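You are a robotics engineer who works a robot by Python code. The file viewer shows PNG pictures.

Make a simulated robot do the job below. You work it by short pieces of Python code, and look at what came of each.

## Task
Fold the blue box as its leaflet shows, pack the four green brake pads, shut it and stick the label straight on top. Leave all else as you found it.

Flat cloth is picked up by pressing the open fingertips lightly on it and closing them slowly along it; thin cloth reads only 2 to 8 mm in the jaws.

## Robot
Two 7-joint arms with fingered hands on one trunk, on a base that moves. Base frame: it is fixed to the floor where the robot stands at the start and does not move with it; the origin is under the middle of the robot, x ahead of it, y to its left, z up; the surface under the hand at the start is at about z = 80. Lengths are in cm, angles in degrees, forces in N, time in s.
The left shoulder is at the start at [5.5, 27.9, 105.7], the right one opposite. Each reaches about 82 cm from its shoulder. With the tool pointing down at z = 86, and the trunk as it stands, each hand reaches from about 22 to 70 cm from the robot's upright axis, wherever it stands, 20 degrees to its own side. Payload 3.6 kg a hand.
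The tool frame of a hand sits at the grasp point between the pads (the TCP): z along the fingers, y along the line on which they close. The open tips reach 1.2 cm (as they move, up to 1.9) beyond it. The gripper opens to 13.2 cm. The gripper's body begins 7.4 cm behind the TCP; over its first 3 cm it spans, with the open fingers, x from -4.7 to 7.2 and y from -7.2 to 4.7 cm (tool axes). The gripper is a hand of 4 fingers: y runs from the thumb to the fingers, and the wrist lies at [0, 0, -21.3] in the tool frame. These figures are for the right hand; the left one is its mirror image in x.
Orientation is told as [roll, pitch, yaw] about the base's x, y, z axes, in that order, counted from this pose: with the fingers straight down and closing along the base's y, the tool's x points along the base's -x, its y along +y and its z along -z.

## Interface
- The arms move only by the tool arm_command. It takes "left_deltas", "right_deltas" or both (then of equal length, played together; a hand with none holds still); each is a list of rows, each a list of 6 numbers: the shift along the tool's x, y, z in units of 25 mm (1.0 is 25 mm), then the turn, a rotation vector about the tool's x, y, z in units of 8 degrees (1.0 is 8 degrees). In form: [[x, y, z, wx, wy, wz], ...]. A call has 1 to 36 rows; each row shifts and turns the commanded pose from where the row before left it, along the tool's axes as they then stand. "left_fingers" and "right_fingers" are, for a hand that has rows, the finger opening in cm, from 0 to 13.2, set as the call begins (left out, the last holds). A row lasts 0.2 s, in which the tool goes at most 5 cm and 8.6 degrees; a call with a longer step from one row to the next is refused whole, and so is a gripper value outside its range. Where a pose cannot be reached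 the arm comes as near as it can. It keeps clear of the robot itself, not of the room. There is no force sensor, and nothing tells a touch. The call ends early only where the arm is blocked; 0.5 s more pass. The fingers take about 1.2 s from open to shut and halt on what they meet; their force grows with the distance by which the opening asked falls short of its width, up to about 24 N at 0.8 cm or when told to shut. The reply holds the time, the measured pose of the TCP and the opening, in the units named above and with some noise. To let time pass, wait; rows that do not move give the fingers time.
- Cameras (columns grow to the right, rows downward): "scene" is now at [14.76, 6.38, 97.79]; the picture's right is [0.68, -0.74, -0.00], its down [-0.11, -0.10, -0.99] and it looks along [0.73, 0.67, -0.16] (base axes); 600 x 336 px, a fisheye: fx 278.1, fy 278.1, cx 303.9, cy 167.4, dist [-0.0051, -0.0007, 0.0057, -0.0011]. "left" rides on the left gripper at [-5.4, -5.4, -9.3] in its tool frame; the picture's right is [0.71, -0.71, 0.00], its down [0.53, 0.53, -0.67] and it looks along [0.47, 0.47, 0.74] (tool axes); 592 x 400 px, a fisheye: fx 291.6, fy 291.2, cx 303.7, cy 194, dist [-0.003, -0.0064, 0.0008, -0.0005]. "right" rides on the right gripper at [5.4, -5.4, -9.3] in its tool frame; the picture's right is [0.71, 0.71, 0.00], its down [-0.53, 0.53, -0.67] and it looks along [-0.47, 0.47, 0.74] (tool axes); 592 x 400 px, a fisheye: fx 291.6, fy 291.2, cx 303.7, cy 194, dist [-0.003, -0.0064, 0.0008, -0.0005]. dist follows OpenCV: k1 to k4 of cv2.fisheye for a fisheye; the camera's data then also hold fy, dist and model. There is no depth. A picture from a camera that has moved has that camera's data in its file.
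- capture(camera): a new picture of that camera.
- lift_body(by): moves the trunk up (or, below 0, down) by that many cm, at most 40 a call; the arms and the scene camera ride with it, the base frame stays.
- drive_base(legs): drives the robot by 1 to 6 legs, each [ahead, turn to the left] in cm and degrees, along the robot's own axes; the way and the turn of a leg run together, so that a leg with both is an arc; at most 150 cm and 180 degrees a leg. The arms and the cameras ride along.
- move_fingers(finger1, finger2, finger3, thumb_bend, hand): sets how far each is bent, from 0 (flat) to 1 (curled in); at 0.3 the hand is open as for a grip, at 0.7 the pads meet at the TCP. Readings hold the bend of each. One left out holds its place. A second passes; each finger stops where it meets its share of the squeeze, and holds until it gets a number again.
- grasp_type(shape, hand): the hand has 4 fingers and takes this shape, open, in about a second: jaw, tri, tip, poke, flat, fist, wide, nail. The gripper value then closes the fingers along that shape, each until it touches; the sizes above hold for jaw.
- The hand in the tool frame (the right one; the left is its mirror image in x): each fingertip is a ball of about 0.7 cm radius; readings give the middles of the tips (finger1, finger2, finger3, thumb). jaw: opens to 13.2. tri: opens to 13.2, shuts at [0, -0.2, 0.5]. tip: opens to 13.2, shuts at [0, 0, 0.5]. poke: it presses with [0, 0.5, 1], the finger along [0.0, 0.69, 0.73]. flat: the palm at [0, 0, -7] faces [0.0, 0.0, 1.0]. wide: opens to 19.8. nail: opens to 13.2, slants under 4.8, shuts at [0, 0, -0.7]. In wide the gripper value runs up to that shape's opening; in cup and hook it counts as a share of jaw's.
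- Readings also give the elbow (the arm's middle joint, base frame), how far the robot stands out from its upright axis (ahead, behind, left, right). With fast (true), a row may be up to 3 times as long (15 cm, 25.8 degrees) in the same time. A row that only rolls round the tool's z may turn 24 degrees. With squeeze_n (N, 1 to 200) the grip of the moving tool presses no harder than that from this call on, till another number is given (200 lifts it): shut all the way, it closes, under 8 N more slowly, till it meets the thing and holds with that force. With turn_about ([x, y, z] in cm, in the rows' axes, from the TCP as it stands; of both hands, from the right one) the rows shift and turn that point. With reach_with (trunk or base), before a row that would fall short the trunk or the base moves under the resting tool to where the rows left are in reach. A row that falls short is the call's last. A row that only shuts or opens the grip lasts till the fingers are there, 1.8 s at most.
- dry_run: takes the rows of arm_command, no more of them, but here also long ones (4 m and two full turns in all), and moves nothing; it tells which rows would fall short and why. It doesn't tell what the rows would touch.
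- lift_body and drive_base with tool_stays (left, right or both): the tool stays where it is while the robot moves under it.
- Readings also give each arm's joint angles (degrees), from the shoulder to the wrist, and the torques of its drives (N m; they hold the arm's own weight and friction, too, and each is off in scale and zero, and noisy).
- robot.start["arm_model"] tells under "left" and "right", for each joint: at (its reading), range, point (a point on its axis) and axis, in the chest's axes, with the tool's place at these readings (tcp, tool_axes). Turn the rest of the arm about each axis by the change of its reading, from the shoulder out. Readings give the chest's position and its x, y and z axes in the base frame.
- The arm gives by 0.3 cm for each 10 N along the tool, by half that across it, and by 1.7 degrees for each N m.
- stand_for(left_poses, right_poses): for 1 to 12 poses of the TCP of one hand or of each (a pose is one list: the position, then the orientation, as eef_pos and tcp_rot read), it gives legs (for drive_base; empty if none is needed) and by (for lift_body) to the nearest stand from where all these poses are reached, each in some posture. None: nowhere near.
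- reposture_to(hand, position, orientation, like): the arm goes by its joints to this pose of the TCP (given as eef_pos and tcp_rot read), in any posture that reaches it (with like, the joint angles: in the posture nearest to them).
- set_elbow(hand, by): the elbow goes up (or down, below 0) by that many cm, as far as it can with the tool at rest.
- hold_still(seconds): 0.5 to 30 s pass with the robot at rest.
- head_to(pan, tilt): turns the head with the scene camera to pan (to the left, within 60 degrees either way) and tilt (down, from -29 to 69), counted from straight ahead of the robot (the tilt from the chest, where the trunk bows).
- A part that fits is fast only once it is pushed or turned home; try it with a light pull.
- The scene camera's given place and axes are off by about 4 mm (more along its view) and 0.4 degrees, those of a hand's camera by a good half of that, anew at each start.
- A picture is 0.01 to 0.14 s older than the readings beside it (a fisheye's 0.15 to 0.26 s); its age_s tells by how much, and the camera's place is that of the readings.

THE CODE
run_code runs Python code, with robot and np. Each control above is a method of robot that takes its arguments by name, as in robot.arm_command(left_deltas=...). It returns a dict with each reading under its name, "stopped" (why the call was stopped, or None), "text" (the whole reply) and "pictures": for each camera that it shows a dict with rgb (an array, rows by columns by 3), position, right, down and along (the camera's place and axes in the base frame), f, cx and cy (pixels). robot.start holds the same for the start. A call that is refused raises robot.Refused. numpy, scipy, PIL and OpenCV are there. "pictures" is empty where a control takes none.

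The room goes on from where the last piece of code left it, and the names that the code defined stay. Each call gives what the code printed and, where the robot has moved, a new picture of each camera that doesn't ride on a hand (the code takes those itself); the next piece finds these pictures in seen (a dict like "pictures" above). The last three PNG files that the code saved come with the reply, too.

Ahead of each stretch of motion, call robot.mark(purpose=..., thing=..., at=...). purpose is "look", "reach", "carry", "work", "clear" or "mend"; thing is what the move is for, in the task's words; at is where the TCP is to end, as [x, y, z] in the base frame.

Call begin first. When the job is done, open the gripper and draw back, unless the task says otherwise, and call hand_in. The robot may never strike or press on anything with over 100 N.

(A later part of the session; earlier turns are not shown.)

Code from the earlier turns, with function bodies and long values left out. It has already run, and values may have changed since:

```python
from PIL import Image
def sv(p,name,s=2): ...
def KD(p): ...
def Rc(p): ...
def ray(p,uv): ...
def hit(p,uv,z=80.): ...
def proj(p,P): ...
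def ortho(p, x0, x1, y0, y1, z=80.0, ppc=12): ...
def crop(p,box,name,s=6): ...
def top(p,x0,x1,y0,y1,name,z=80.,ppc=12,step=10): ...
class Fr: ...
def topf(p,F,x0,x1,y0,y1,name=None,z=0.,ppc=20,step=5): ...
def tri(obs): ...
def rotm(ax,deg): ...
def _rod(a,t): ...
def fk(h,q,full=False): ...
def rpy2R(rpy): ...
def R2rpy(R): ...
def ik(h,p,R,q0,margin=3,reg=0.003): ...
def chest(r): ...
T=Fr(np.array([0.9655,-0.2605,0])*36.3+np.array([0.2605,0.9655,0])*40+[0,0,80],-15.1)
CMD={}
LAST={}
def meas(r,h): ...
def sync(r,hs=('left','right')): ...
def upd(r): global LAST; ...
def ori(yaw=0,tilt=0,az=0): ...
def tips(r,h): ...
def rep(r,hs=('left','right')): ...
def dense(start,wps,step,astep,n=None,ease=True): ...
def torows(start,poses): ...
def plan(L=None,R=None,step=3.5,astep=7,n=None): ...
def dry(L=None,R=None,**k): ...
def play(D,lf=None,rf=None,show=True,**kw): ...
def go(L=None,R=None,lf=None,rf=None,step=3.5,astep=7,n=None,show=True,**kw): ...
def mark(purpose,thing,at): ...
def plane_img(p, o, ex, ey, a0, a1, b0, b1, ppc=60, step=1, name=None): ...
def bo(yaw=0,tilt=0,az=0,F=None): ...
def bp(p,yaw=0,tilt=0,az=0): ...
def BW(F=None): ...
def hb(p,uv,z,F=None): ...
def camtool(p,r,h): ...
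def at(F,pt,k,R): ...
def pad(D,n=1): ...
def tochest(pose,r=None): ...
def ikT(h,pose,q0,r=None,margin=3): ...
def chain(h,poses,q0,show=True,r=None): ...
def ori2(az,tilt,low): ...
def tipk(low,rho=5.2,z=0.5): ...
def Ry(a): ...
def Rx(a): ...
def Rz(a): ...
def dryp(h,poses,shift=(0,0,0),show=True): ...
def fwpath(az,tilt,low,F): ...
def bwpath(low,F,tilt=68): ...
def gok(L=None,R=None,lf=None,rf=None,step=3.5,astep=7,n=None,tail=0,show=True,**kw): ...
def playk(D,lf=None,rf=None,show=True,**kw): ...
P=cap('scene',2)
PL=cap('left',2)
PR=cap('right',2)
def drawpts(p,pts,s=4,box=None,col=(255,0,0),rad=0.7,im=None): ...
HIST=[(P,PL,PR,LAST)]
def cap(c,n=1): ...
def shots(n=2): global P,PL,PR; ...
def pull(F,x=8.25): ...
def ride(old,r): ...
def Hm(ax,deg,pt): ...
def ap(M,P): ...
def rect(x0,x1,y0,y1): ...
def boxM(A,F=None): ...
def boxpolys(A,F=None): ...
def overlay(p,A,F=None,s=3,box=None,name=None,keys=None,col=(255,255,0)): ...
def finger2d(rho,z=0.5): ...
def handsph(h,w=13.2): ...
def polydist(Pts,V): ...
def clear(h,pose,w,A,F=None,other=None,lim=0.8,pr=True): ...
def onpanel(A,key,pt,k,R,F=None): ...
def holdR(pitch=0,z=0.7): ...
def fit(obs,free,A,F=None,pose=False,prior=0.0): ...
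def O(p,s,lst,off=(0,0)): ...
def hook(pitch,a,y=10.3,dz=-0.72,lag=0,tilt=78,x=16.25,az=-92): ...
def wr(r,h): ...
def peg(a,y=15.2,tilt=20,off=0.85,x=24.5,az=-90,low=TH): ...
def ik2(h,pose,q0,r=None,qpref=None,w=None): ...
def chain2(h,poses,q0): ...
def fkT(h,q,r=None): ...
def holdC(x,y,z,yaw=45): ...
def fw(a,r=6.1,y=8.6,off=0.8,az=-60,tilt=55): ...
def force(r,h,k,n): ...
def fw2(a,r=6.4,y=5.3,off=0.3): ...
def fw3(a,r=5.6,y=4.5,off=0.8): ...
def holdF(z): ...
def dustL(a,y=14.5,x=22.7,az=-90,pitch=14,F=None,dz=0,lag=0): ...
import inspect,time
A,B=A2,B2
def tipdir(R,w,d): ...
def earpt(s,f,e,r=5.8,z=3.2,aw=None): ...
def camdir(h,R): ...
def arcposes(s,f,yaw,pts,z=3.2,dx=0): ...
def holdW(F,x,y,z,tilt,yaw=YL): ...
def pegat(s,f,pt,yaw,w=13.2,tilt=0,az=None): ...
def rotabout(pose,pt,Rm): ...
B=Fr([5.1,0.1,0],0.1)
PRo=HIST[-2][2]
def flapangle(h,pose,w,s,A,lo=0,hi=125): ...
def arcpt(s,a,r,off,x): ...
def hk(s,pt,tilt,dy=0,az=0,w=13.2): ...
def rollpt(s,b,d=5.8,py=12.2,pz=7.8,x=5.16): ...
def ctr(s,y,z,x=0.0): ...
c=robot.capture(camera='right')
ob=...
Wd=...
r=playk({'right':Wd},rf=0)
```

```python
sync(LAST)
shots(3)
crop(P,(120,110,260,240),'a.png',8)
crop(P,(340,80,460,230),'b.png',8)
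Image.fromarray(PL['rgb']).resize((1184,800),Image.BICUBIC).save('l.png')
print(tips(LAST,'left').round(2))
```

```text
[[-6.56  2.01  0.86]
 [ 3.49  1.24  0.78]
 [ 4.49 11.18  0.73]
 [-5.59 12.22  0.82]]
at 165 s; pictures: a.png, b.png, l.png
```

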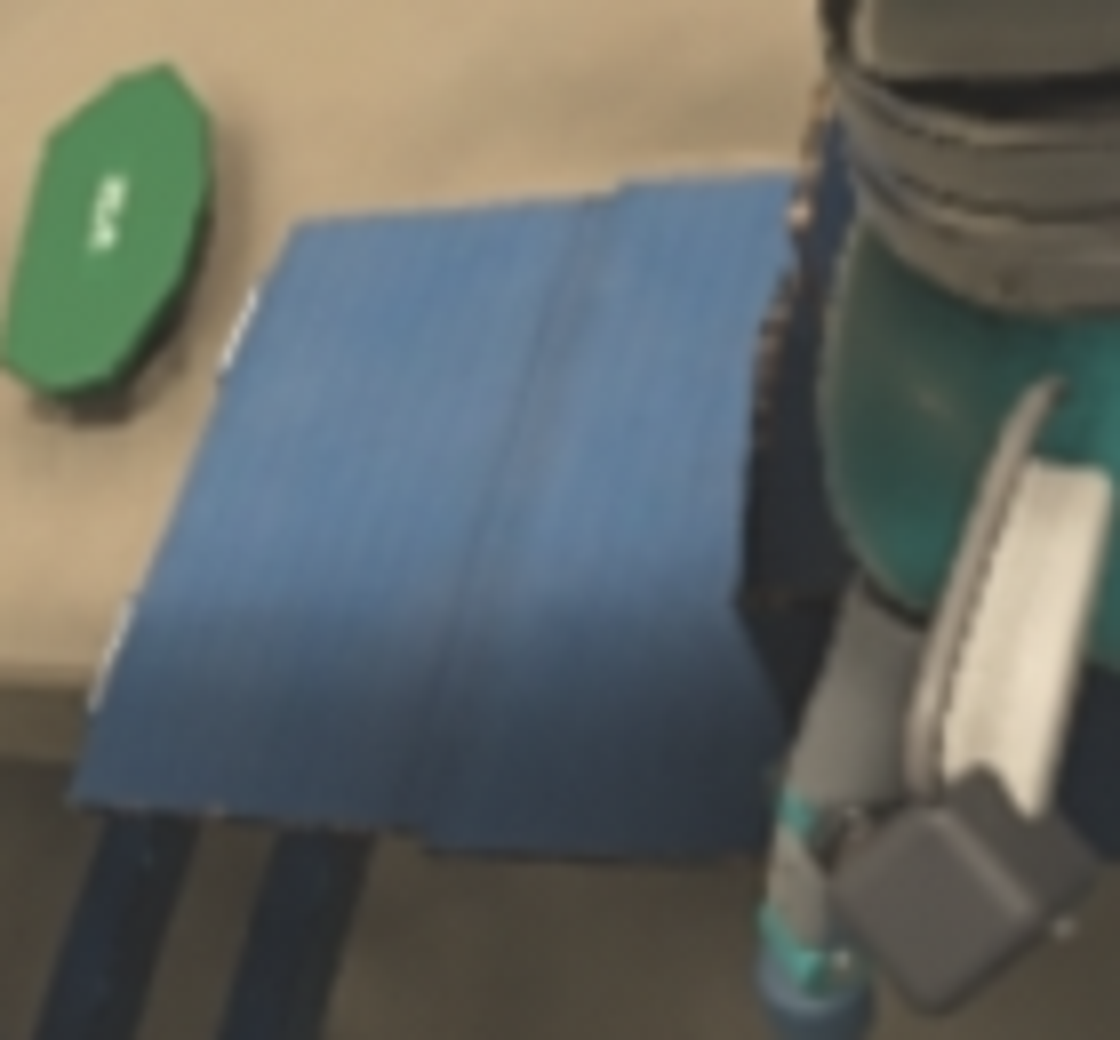

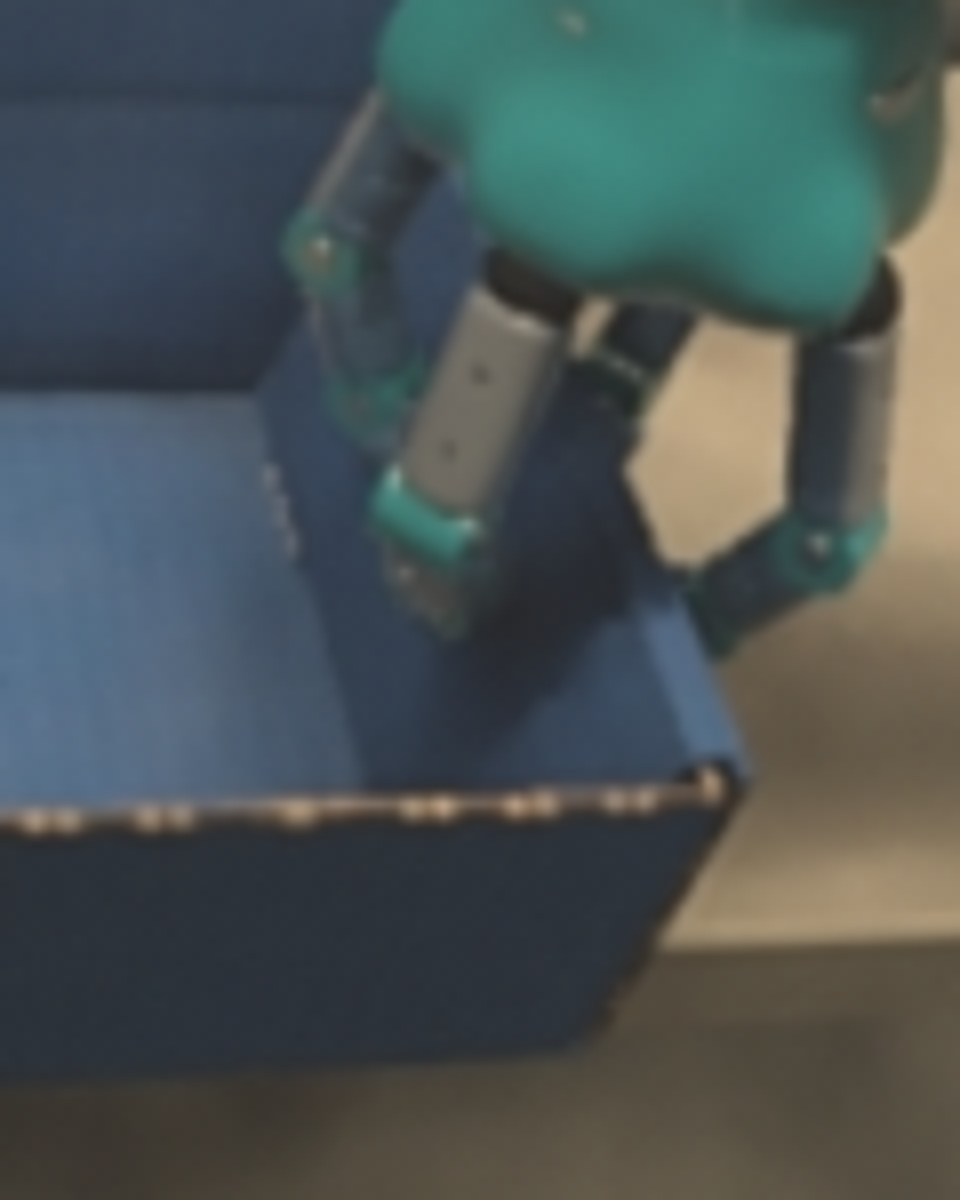

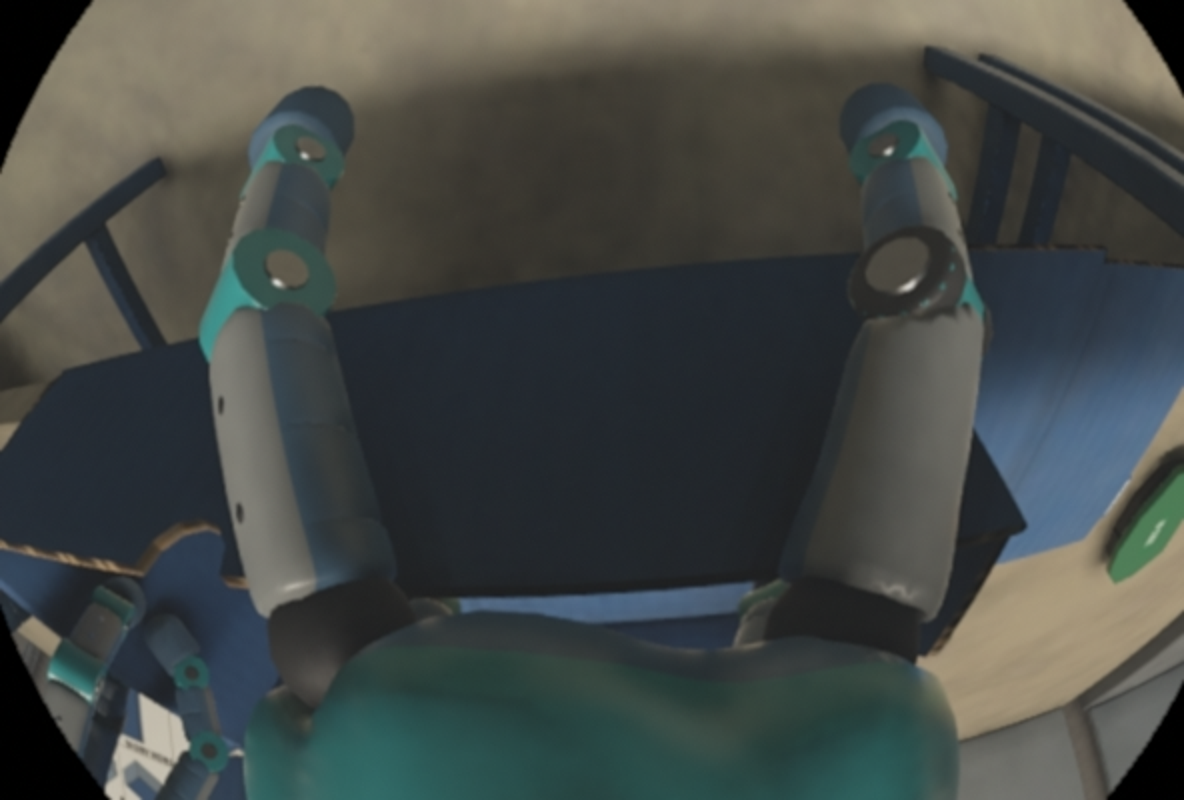

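```python
ob=O(P,8,[((297,222),'inL',(7.55,27.8)),((72,800),'inL',(-7.55,27.8)),((620,185),'outL',(8.05,19.85)),((430,853),'outL',(-8.05,19.85)),((735,603),'front',(-15.6,12.1))],(120,110))+O(P,8,[((588,1048),'base',(-8.1,-12.4)),((748,778),'outR',(-8.05,-19.85)),((690,762),'topR',(-7.75,-20.65)),((255,388),'inR',(7.55,-27.8)),((300,560),'inR',(2.7,-28.1))],(340,80))
A2,B2=fit(ob,['front','outR','topR','inR'],{**A,'topR':75,'inR':80},B,pose=True,prior=0.02)
obR=O(PR,2,[((314,228),'base',(8.1,-12.4)),((848,216),'base',(-8.1,-12.4)),((188,384),'outR',(8.05,-19.85)),((962,388),'outR',(-8.05,-19.85))])
A3,B3=fit(obR,['outR'],A2,B2,pose=True,prior=0.02)
print(B2.l(tips(LAST,'right')).round(2),B3.l(tips(LAST,'right')).round(2))
```

```text
{'front': 86.3, 'outR': 88.5, 'topR': 86.8, 'inR': 75.5} [5.79 0.57] 1.4 res [0.6 0.6 1.  1.2 0.1 1.2 0.5 0.8 0.1 1. ]
{'outR': 89.0} [6.1  0.54] 1.6 res [1.3 2.1 2.8 0.8]
[[ -2.3  -13.41   5.42]
 [ -1.76 -10.72   5.7 ]
 [  0.42 -10.77   5.67]
 [  0.84 -13.28   5.51]] [[ -2.68 -13.36   5.42]
 [ -2.12 -10.67   5.7 ]
 [  0.06 -10.73   5.67]
 [  0.46 -13.25   5.51]]
at 165 s; pictures: none, as the robot has not moved
```

```python
B=Fr([5.9,0.55,0],1.45); A.update(front=86.5,outR=89,topR=87,inR=75,back=89)
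tl=tips(LAST,'left'); mid=(tl[1]+tl[2])/2
l1=rotabout(CMD['left'],mid,Ry(1.4)); l1=(l1[0]+[0,0,-0.8],l1[1])
DL=dense(CMD['left'],[l1],1,7,2); DL+=[DL[-1]]*3
DR=[ctr(-1,11.3,5.3,-0.5),ctr(-1,10.95,4.5,-0.3),ctr(-1,10.9,3.5,-0.1),ctr(-1,10.9,2.6),ctr(-1,10.9,2.6)]
mark('mend','inner panel of the right side wall',DR[-1][0])
r=playk({'left':DL,'right':DR},rf=5.5)
print(B.l(tips(r,'right')).round(2))
time.sleep(0.5)
shots(2)
overlay(P,A,B,2,name='s.png',keys=['outR','topR','inR','back','base'])
Image.fromarray(PR['rgb']).resize((1184,800),Image.BICUBIC).save('r.png')
```

```text
t 166.1 stopped: None chest z 123.65
  left pos [-1.06  6.52  1.41] err [-0.13 -0.15  0.7 ] rot err [-0.04 -1.04 -0.1 ] w 13.14 q [  55.   20.  -77.   95. -124.   84. -146.] tau [ 6.67  2.98  1.18  0.06  0.17 -0.6  -0.31] elb [-6.2  34.85 27.17]
  right pos [  5.94 -10.54   2.65] err [-0.23 -0.19 -0.45] rot err [-0.36  0.2  -0.55] w 5.04 q [ 72.  35. -95.  93.  76. -64. -60.] tau [12.61  1.3   5.28  1.27  0.06  0.83  0.13] elb [ -2.88 -34.23  37.67]
[[ -2.54 -13.35   2.27]
 [ -2.02  -9.33   2.36]
 [  1.67  -9.25   2.3 ]
 [  1.92 -13.32   2.27]]
at 166 s; pictures: scene, s.png, r.png
```

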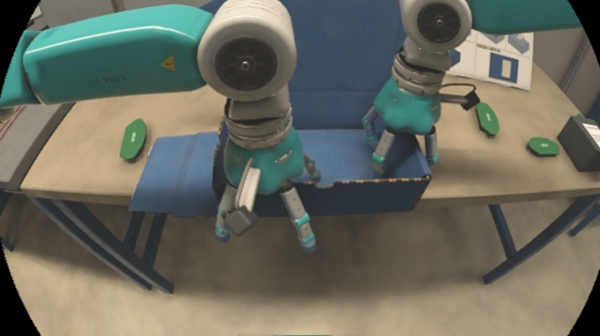

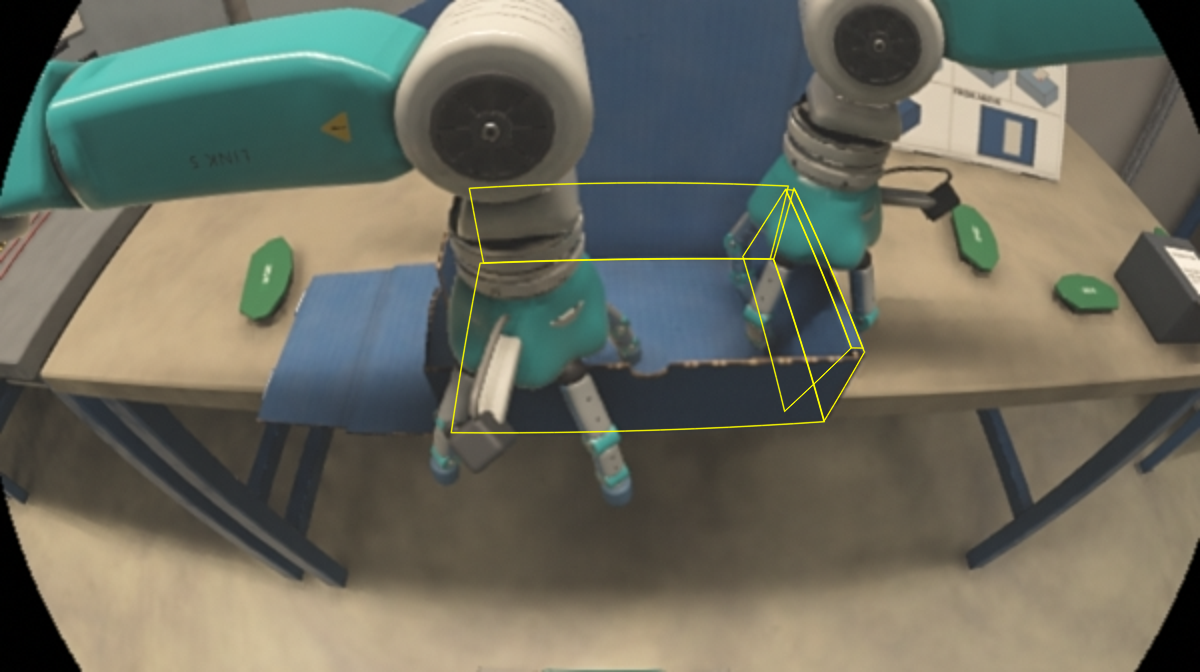

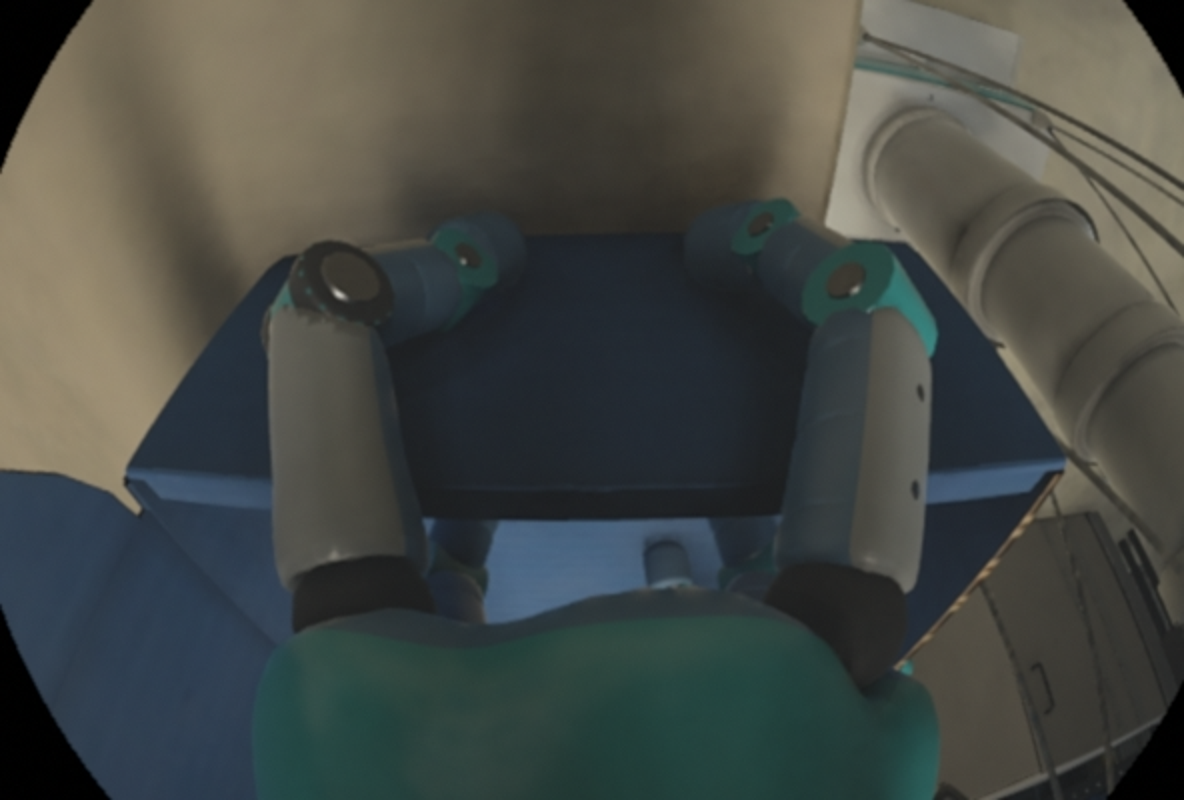

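```python
DR=[ctr(-1,11.2,2.7),ctr(-1,11.5,2.7),ctr(-1,11.7,2.7),ctr(-1,11.7,2.7),ctr(-1,11.7,2.7),ctr(-1,11.7,2.7)]
mark('work','inner panel of the right side wall',DR[-1][0])
r=playk({'right':DR},rf=0)
def extra(r): print([l for l in r['text'].split('\n') if not l.startswith(('left','right','chest','time','trunk travel','robot x','stands out','head pan'))],[k for k in r if not k.startswith(('left','right','chest'))])
extra(r)
print(B.l(tips(r,'right')).round(2))
time.sleep(0.6)
shots(2)
A.update(outR=90,topR=90,inR=90)
overlay(P,A,B,2,name='s.png',keys=['outR','topR','inR','back','base'])
crop(P,(340,80,460,230),'b.png',8)
```

```text
t 167.9 stopped: None chest z 123.7
  left pos [-1.04  6.6   1.23] err [-0.11 -0.08  0.52] rot err [ 0.07 -0.7   0.1 ] w 13.13 q [  55.   20.  -77.   95. -124.   84. -146.] tau [ 7.03  1.95  1.31  0.1   0.28 -0.56 -0.39] elb [-6.2  34.85 27.17]
  right pos [  5.99 -11.42   2.64] err [-0.2  -0.27 -0.56] rot err [-0.43  0.27 -0.55] w 3.39 q [ 72.  36. -95.  94.  75. -64. -60.] tau [14.98  0.79  6.36  2.04  0.39  0.96  0.16] elb [ -2.72 -35.1   37.71]
[] ['stopped', 'text', 'time', 'trunk travel left (down, up)', 'robot x, y, heading', 'stands out', 'head pan, tilt', 'pictures']
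[[ -1.27 -13.14   2.57]
 [ -0.85 -11.17   2.72]
 [  0.55 -11.22   2.73]
 [  0.86 -13.09   2.66]]
at 168 s; pictures: scene, s.png, b.png
```

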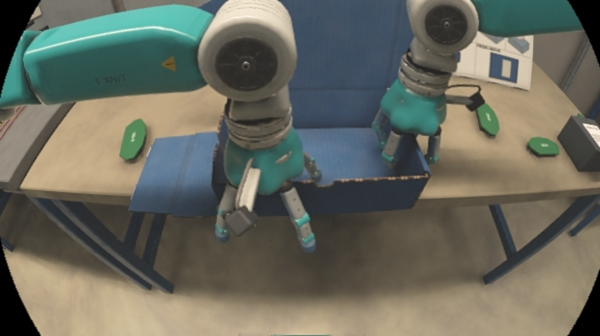

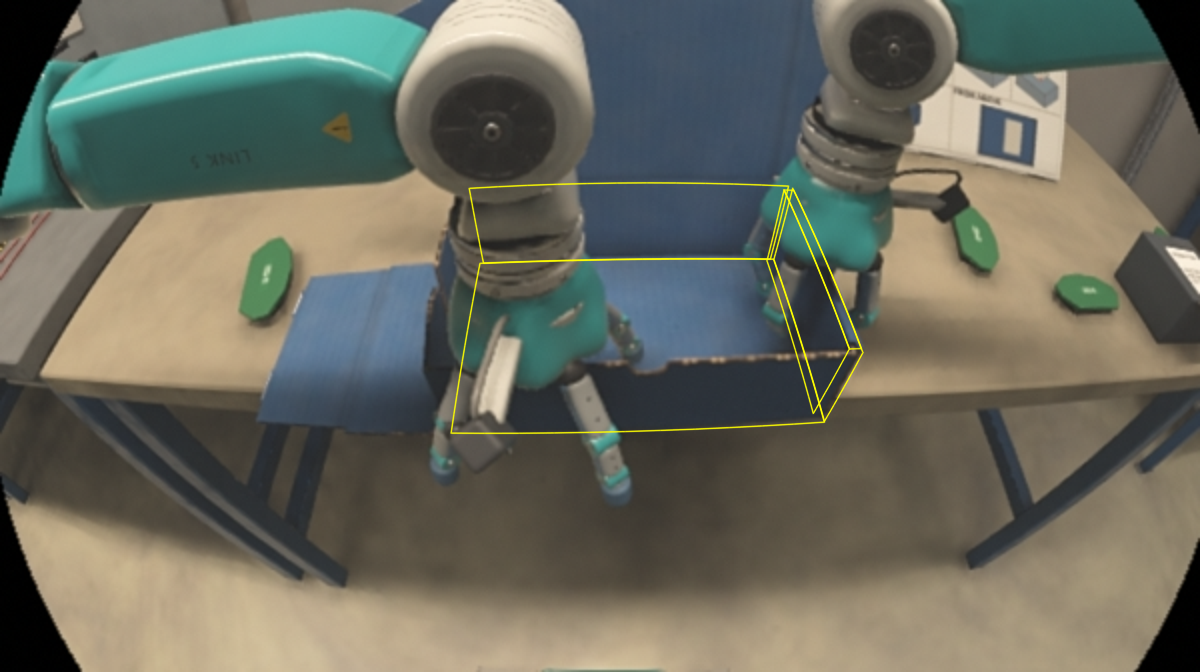

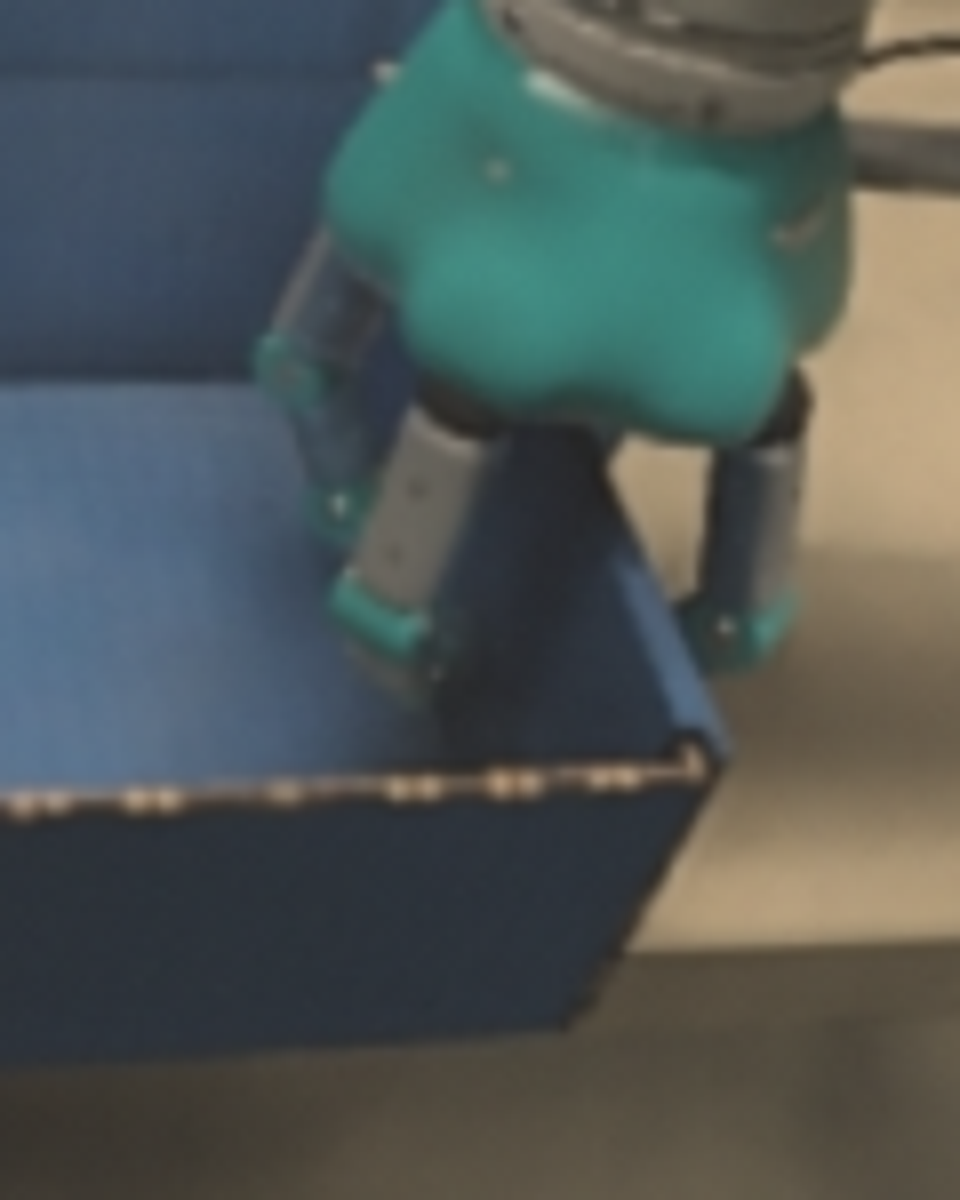

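```python
print(r['text'])
shots(4)
crop(P,(405,160,445,200),'b.png',20)
Image.fromarray(PR['rgb']).resize((1184,800),Image.BICUBIC).save('r.png')
Pbefore=(P,PR)
```

```text
time: 167.9
left_eef_pos: [46.18, 35.81, 81.23]
left_tcp_rot: [-0.4, -0.4, -155.6]
left_gripper_width: 13.13
left_shape: jaw
left_bend: [0.3, 0.29, 0.29, 0.3]
left_fingertips: [[-7.3, 0.04, 0.52], [-0.02, 7.36, 0.57], [7.4, 0.02, 0.47], [-0.02, -7.32, 0.47]]
left_joint angles: [54.6, 20.0, -77.4, 95.0, -123.5, 84.5, -145.9]
left_joint torques: [7.03, 1.95, 1.31, 0.1, 0.28, -0.56, -0.39]
left_elbow: [48.56, 64.43, 107.17]
right_eef_pos: [48.28, 16.58, 82.64]
right_tcp_rot: [-0.1, 0.5, 30.8]
right_gripper_width: 3.39
right_shape: jaw
right_bend: [0.66, 0.71, 0.71, 0.61]
right_fingertips: [[1.58, -0.1, 0.08], [-0.1, 1.02, -0.08], [-1.06, 0.0, -0.1], [0.02, -1.55, -0.02]]
right_joint angles: [71.5, 36.2, -95.2, 93.7, 75.4, -63.9, -60.1]
right_joint torques: [14.98, 0.79, 6.36, 2.04, 0.39, 0.96, 0.16]
right_elbow: [33.7, -4.02, 117.71]
right joints allow a turn about the tool's z of: [290.0, -110.0]
trunk travel left (down, up): [-51.4, 16.2]
robot x, y, heading: [11.96, 41.28, -15.0]
stands out: [46.3, 25.8, 37.3, 45.1]
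chest position: [12.14, 40.99, 123.7]
chest axes: [[0.965, -0.262, -0.0078], [0.262, 0.9651, 0.0004], [0.0074, -0.0025, 1.0]]
head pan, tilt: [0.0, 50.1]
at 168 s; pictures: b.png, r.png
```

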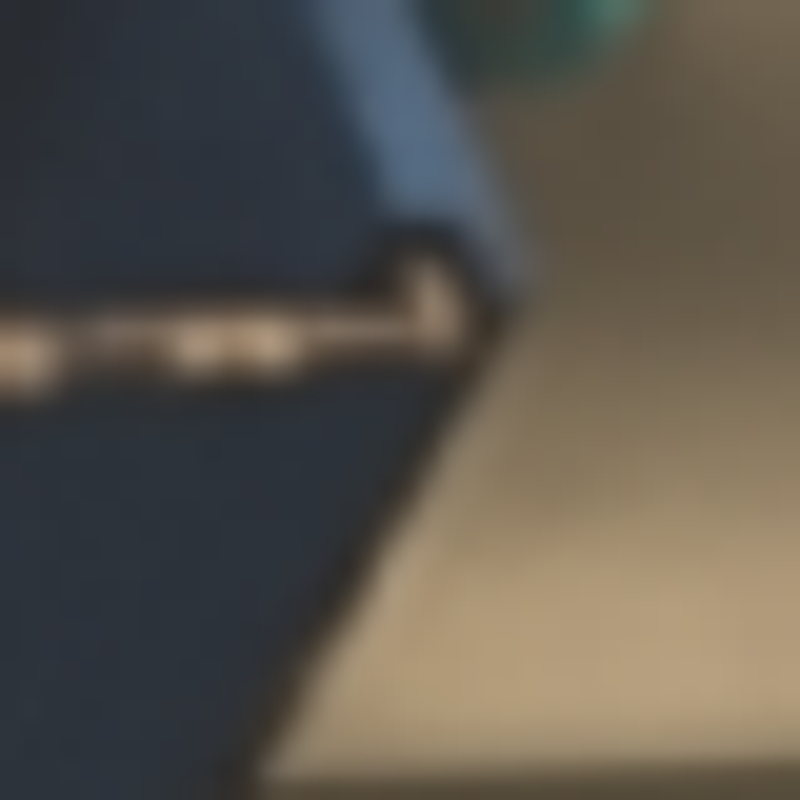

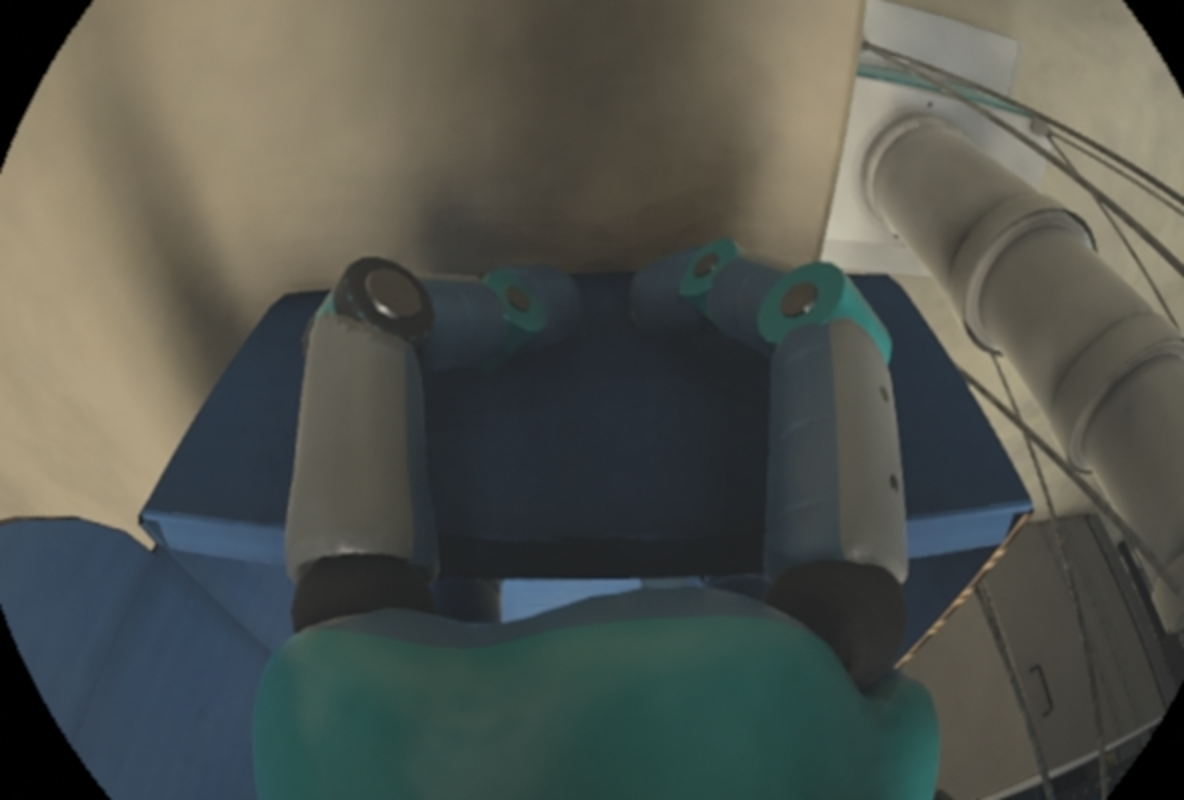

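```python
DR=[ctr(-1,11.7,2.3),ctr(-1,11.7,1.9),ctr(-1,11.7,1.7),ctr(-1,11.7,1.7)]
mark('work','tabs of the right side wall',DR[-1][0])
r=playk({'right':DR})
extra(r)
print(B.l(tips(r,'right')).round(2))
shots(4)
crop(P,(405,160,445,200),'b.png',20)
Image.fromarray(PR['rgb']).resize((1184,800),Image.BICUBIC).save('r.png')
```

```text
t 169.2 stopped: None chest z 123.6
  left pos [-1.06  6.62  1.2 ] err [-0.12 -0.06  0.49] rot err [-0.09 -0.82  0.  ] w 13.13 q [  54.   20.  -77.   95. -123.   84. -146.] tau [ 7.21  0.84  0.99  0.96  0.68 -0.16 -0.27] elb [-5.89 34.77 27.49]
  right pos [  6.03 -11.39   2.67] err [-0.17 -0.24  0.47] rot err [-0.42 -0.01 -0.35] w 2.98 q [ 71.  36. -95.  93.  75. -64. -61.] tau [ 8.23 -1.41  1.97  0.1  -0.21  2.1   0.27] elb [ -2.57 -35.25  37.54]
[] ['stopped', 'text', 'time', 'trunk travel left (down, up)', 'robot x, y, heading', 'stands out', 'head pan, tilt', 'pictures']
[[ -1.28 -13.01   2.4 ]
 [ -0.91 -11.19   2.65]
 [  0.52 -11.19   2.69]
 [  0.75 -12.95   2.51]]
at 169 s; pictures: scene, b.png, r.png
```

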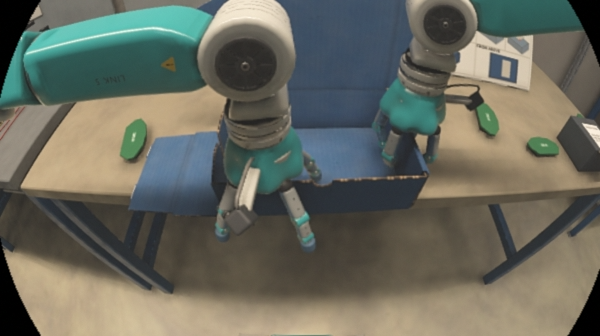

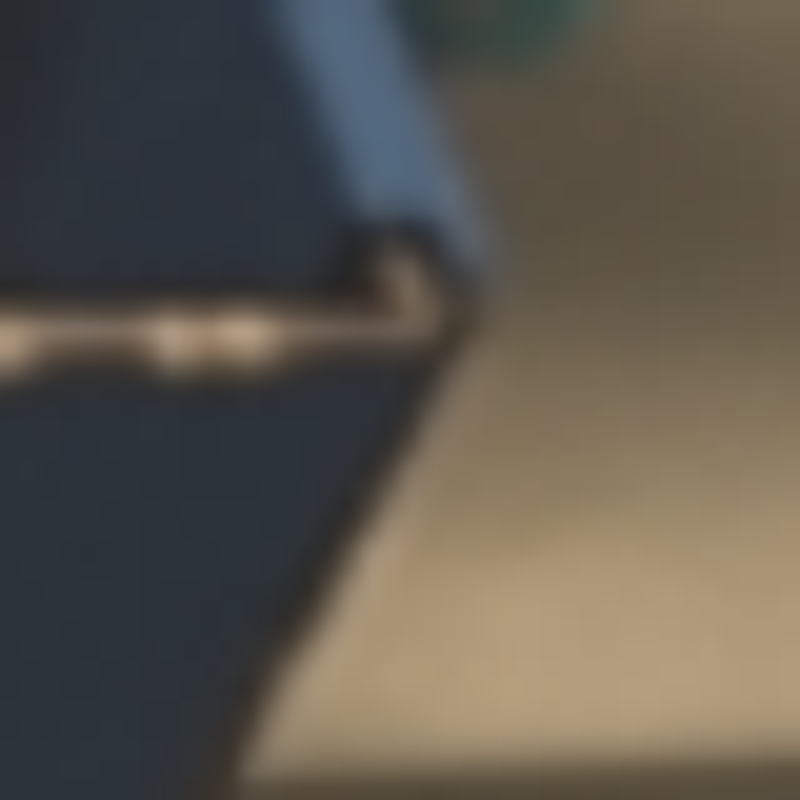

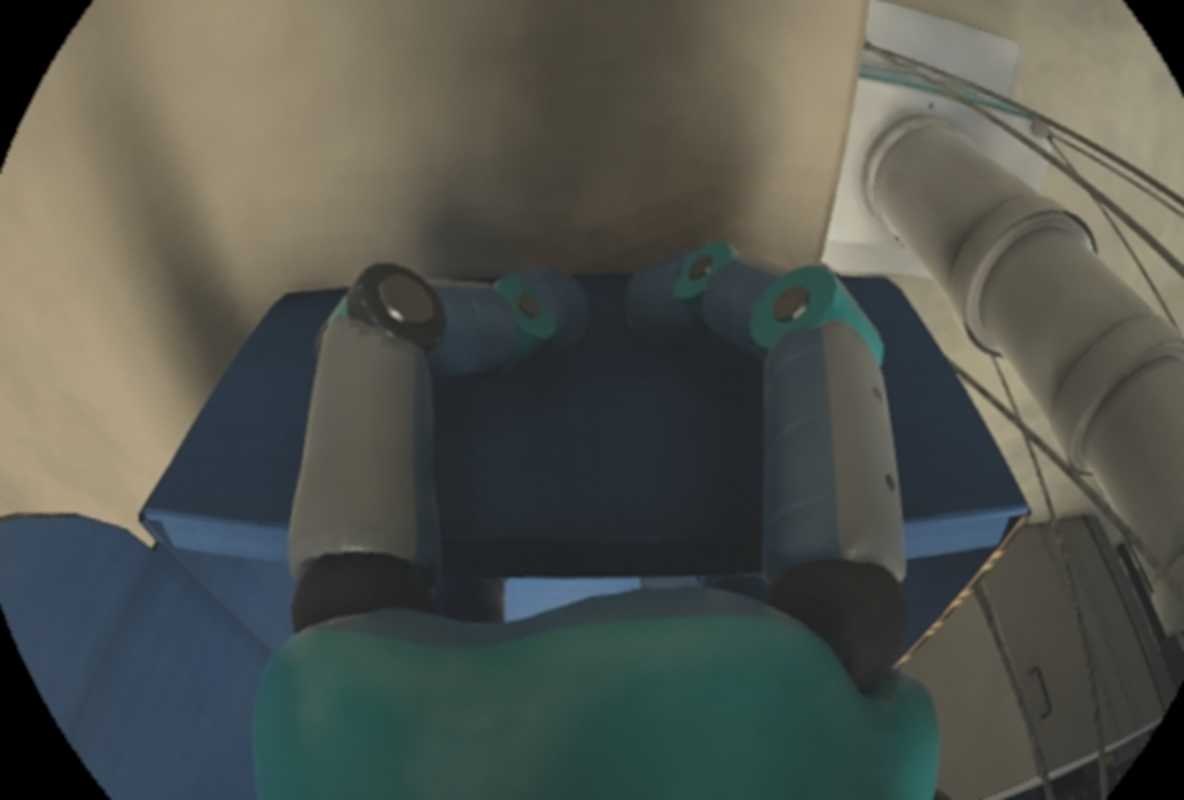

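```python
print(proj(P,T.w(B.w(np.array([[5.8,-11.7,0.2],[2.8,-11.7,0.2],[-2.8,-11.7,0.2],[8,-11.7,0.2]])))).round(1))
shots(6)
def gam(p,box,name,s,g=0.6):
    im=(255*(p['rgb']/255.)**g).astype(np.uint8); im=Image.fromarray(im).crop(box); im.resize((im.width*s,im.height*s),Image.BICUBIC).save(name)
gam(P,(360,115,430,190),'a.png',14)
gam(PL,(0,230,140,400),'l.png',6)
# the tab as seen on the flat flap earlier
gam(HIST[-18][2] if False else PRo,(220,30,300,70),'c.png',12,0.8)
```

```text
[[385.5 137.9]
 [389.7 151. ]
 [398.3 179. ]
 [382.5 129. ]]
at 169 s; pictures: a.png, l.png, c.png
```

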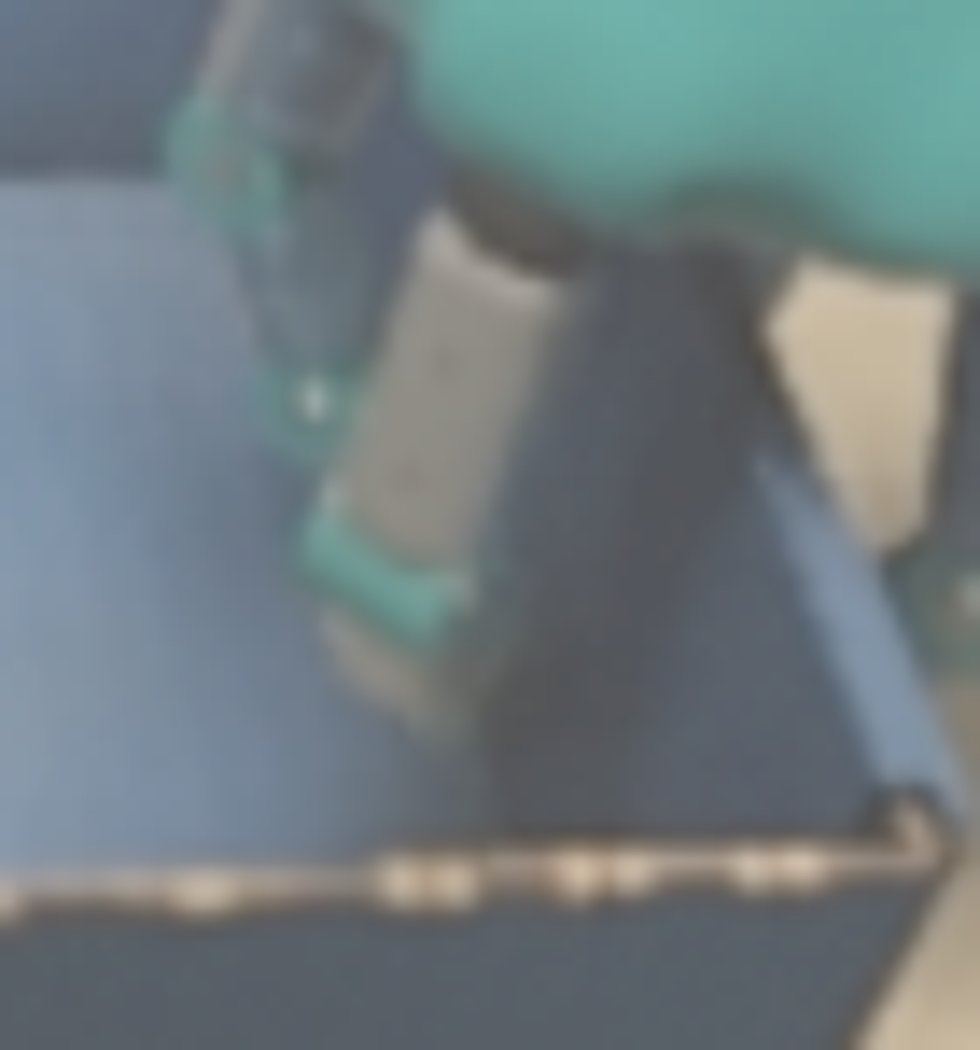

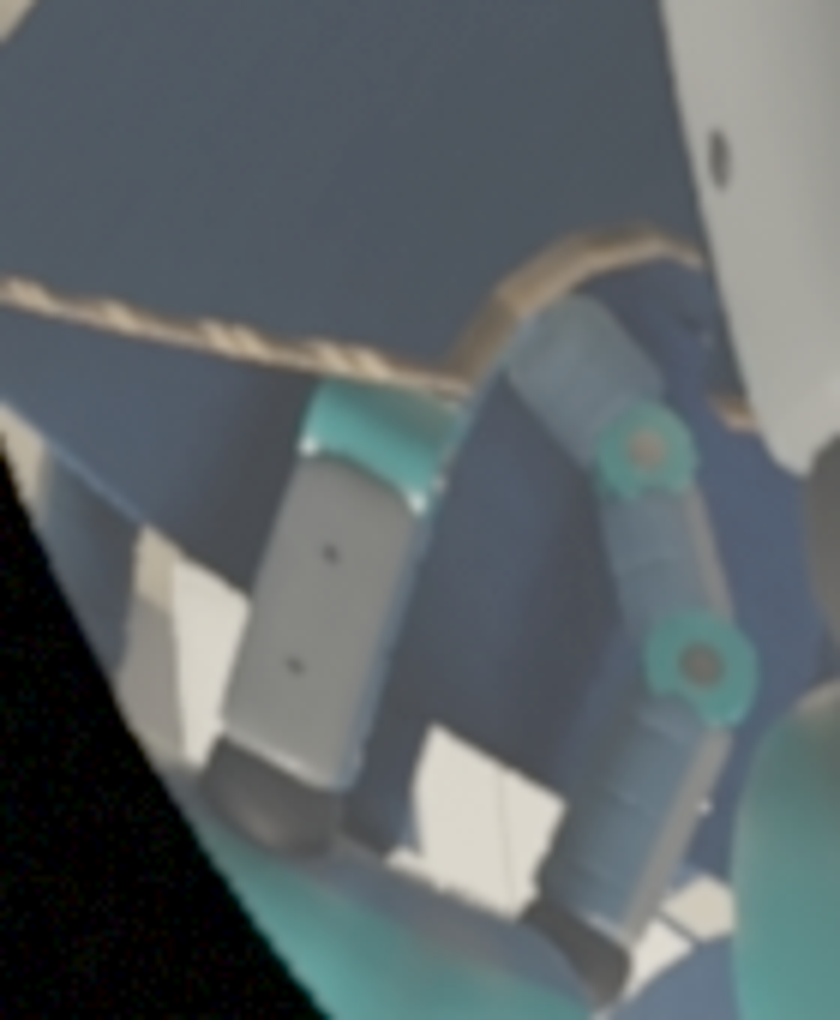

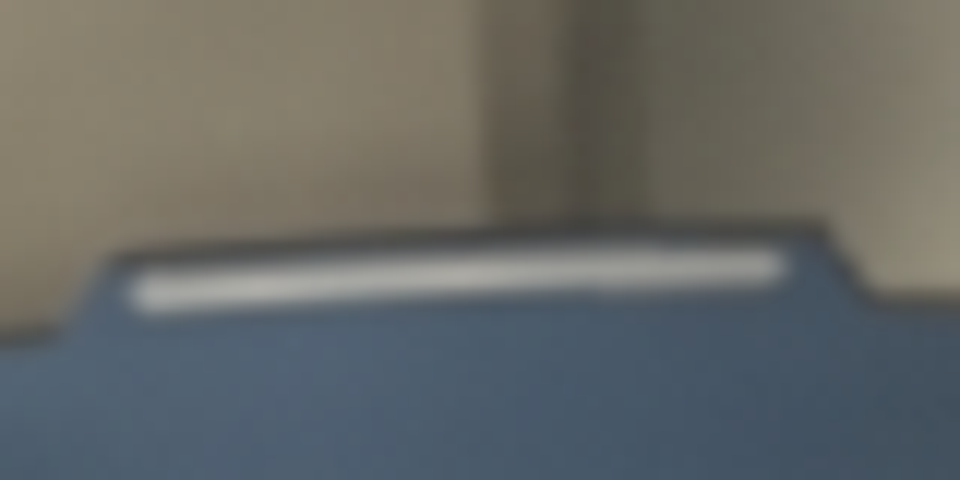

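```python
DR=[ctr(-1,11.7,2.3),ctr(-1,11.7,2.7),ctr(-1,11.7,2.7),ctr(-1,11.7,2.7)]
mark('clear','right side wall of the blue box',DR[-1][0])
r=playk({'right':DR},rf=6.5)
extra(r)
print(B.l(tips(r,'right')).round(2))
time.sleep(0.5)
shots(4)
gam(P,(350,100,450,215),'a.png',9)
Image.fromarray(PR['rgb']).resize((1184,800),Image.BICUBIC).save('r.png')
```

```text
t 170.5 stopped: None chest z 123.69
  left pos [-1.01  6.61  1.22] err [-0.08 -0.07  0.51] rot err [-0.02 -0.9  -0.  ] w 13.14 q [  55.   20.  -77.   95. -124.   84. -146.] tau [ 7.38  1.56  0.92  0.29  0.48 -0.19 -0.29] elb [-5.74 34.53 27.17]
  right pos [  6.07 -10.98   2.86] err [-0.12  0.17 -0.34] rot err [-0.21  0.07 -0.45] w 6.57 q [ 72.  36. -95.  94.  76. -64. -60.] tau [12.61  3.89  3.48  0.24 -0.05 -0.15  0.12] elb [ -2.82 -35.25  37.41]
[] ['stopped', 'text', 'time', 'trunk travel left (down, up)', 'robot x, y, heading', 'stands out', 'head pan, tilt', 'pictures']
[[ -2.91 -14.23   2.41]
 [ -2.93  -8.73   2.33]
 [  2.61  -8.75   2.35]
 [  2.67 -14.38   2.33]]
at 170 s; pictures: scene, a.png, r.png
```

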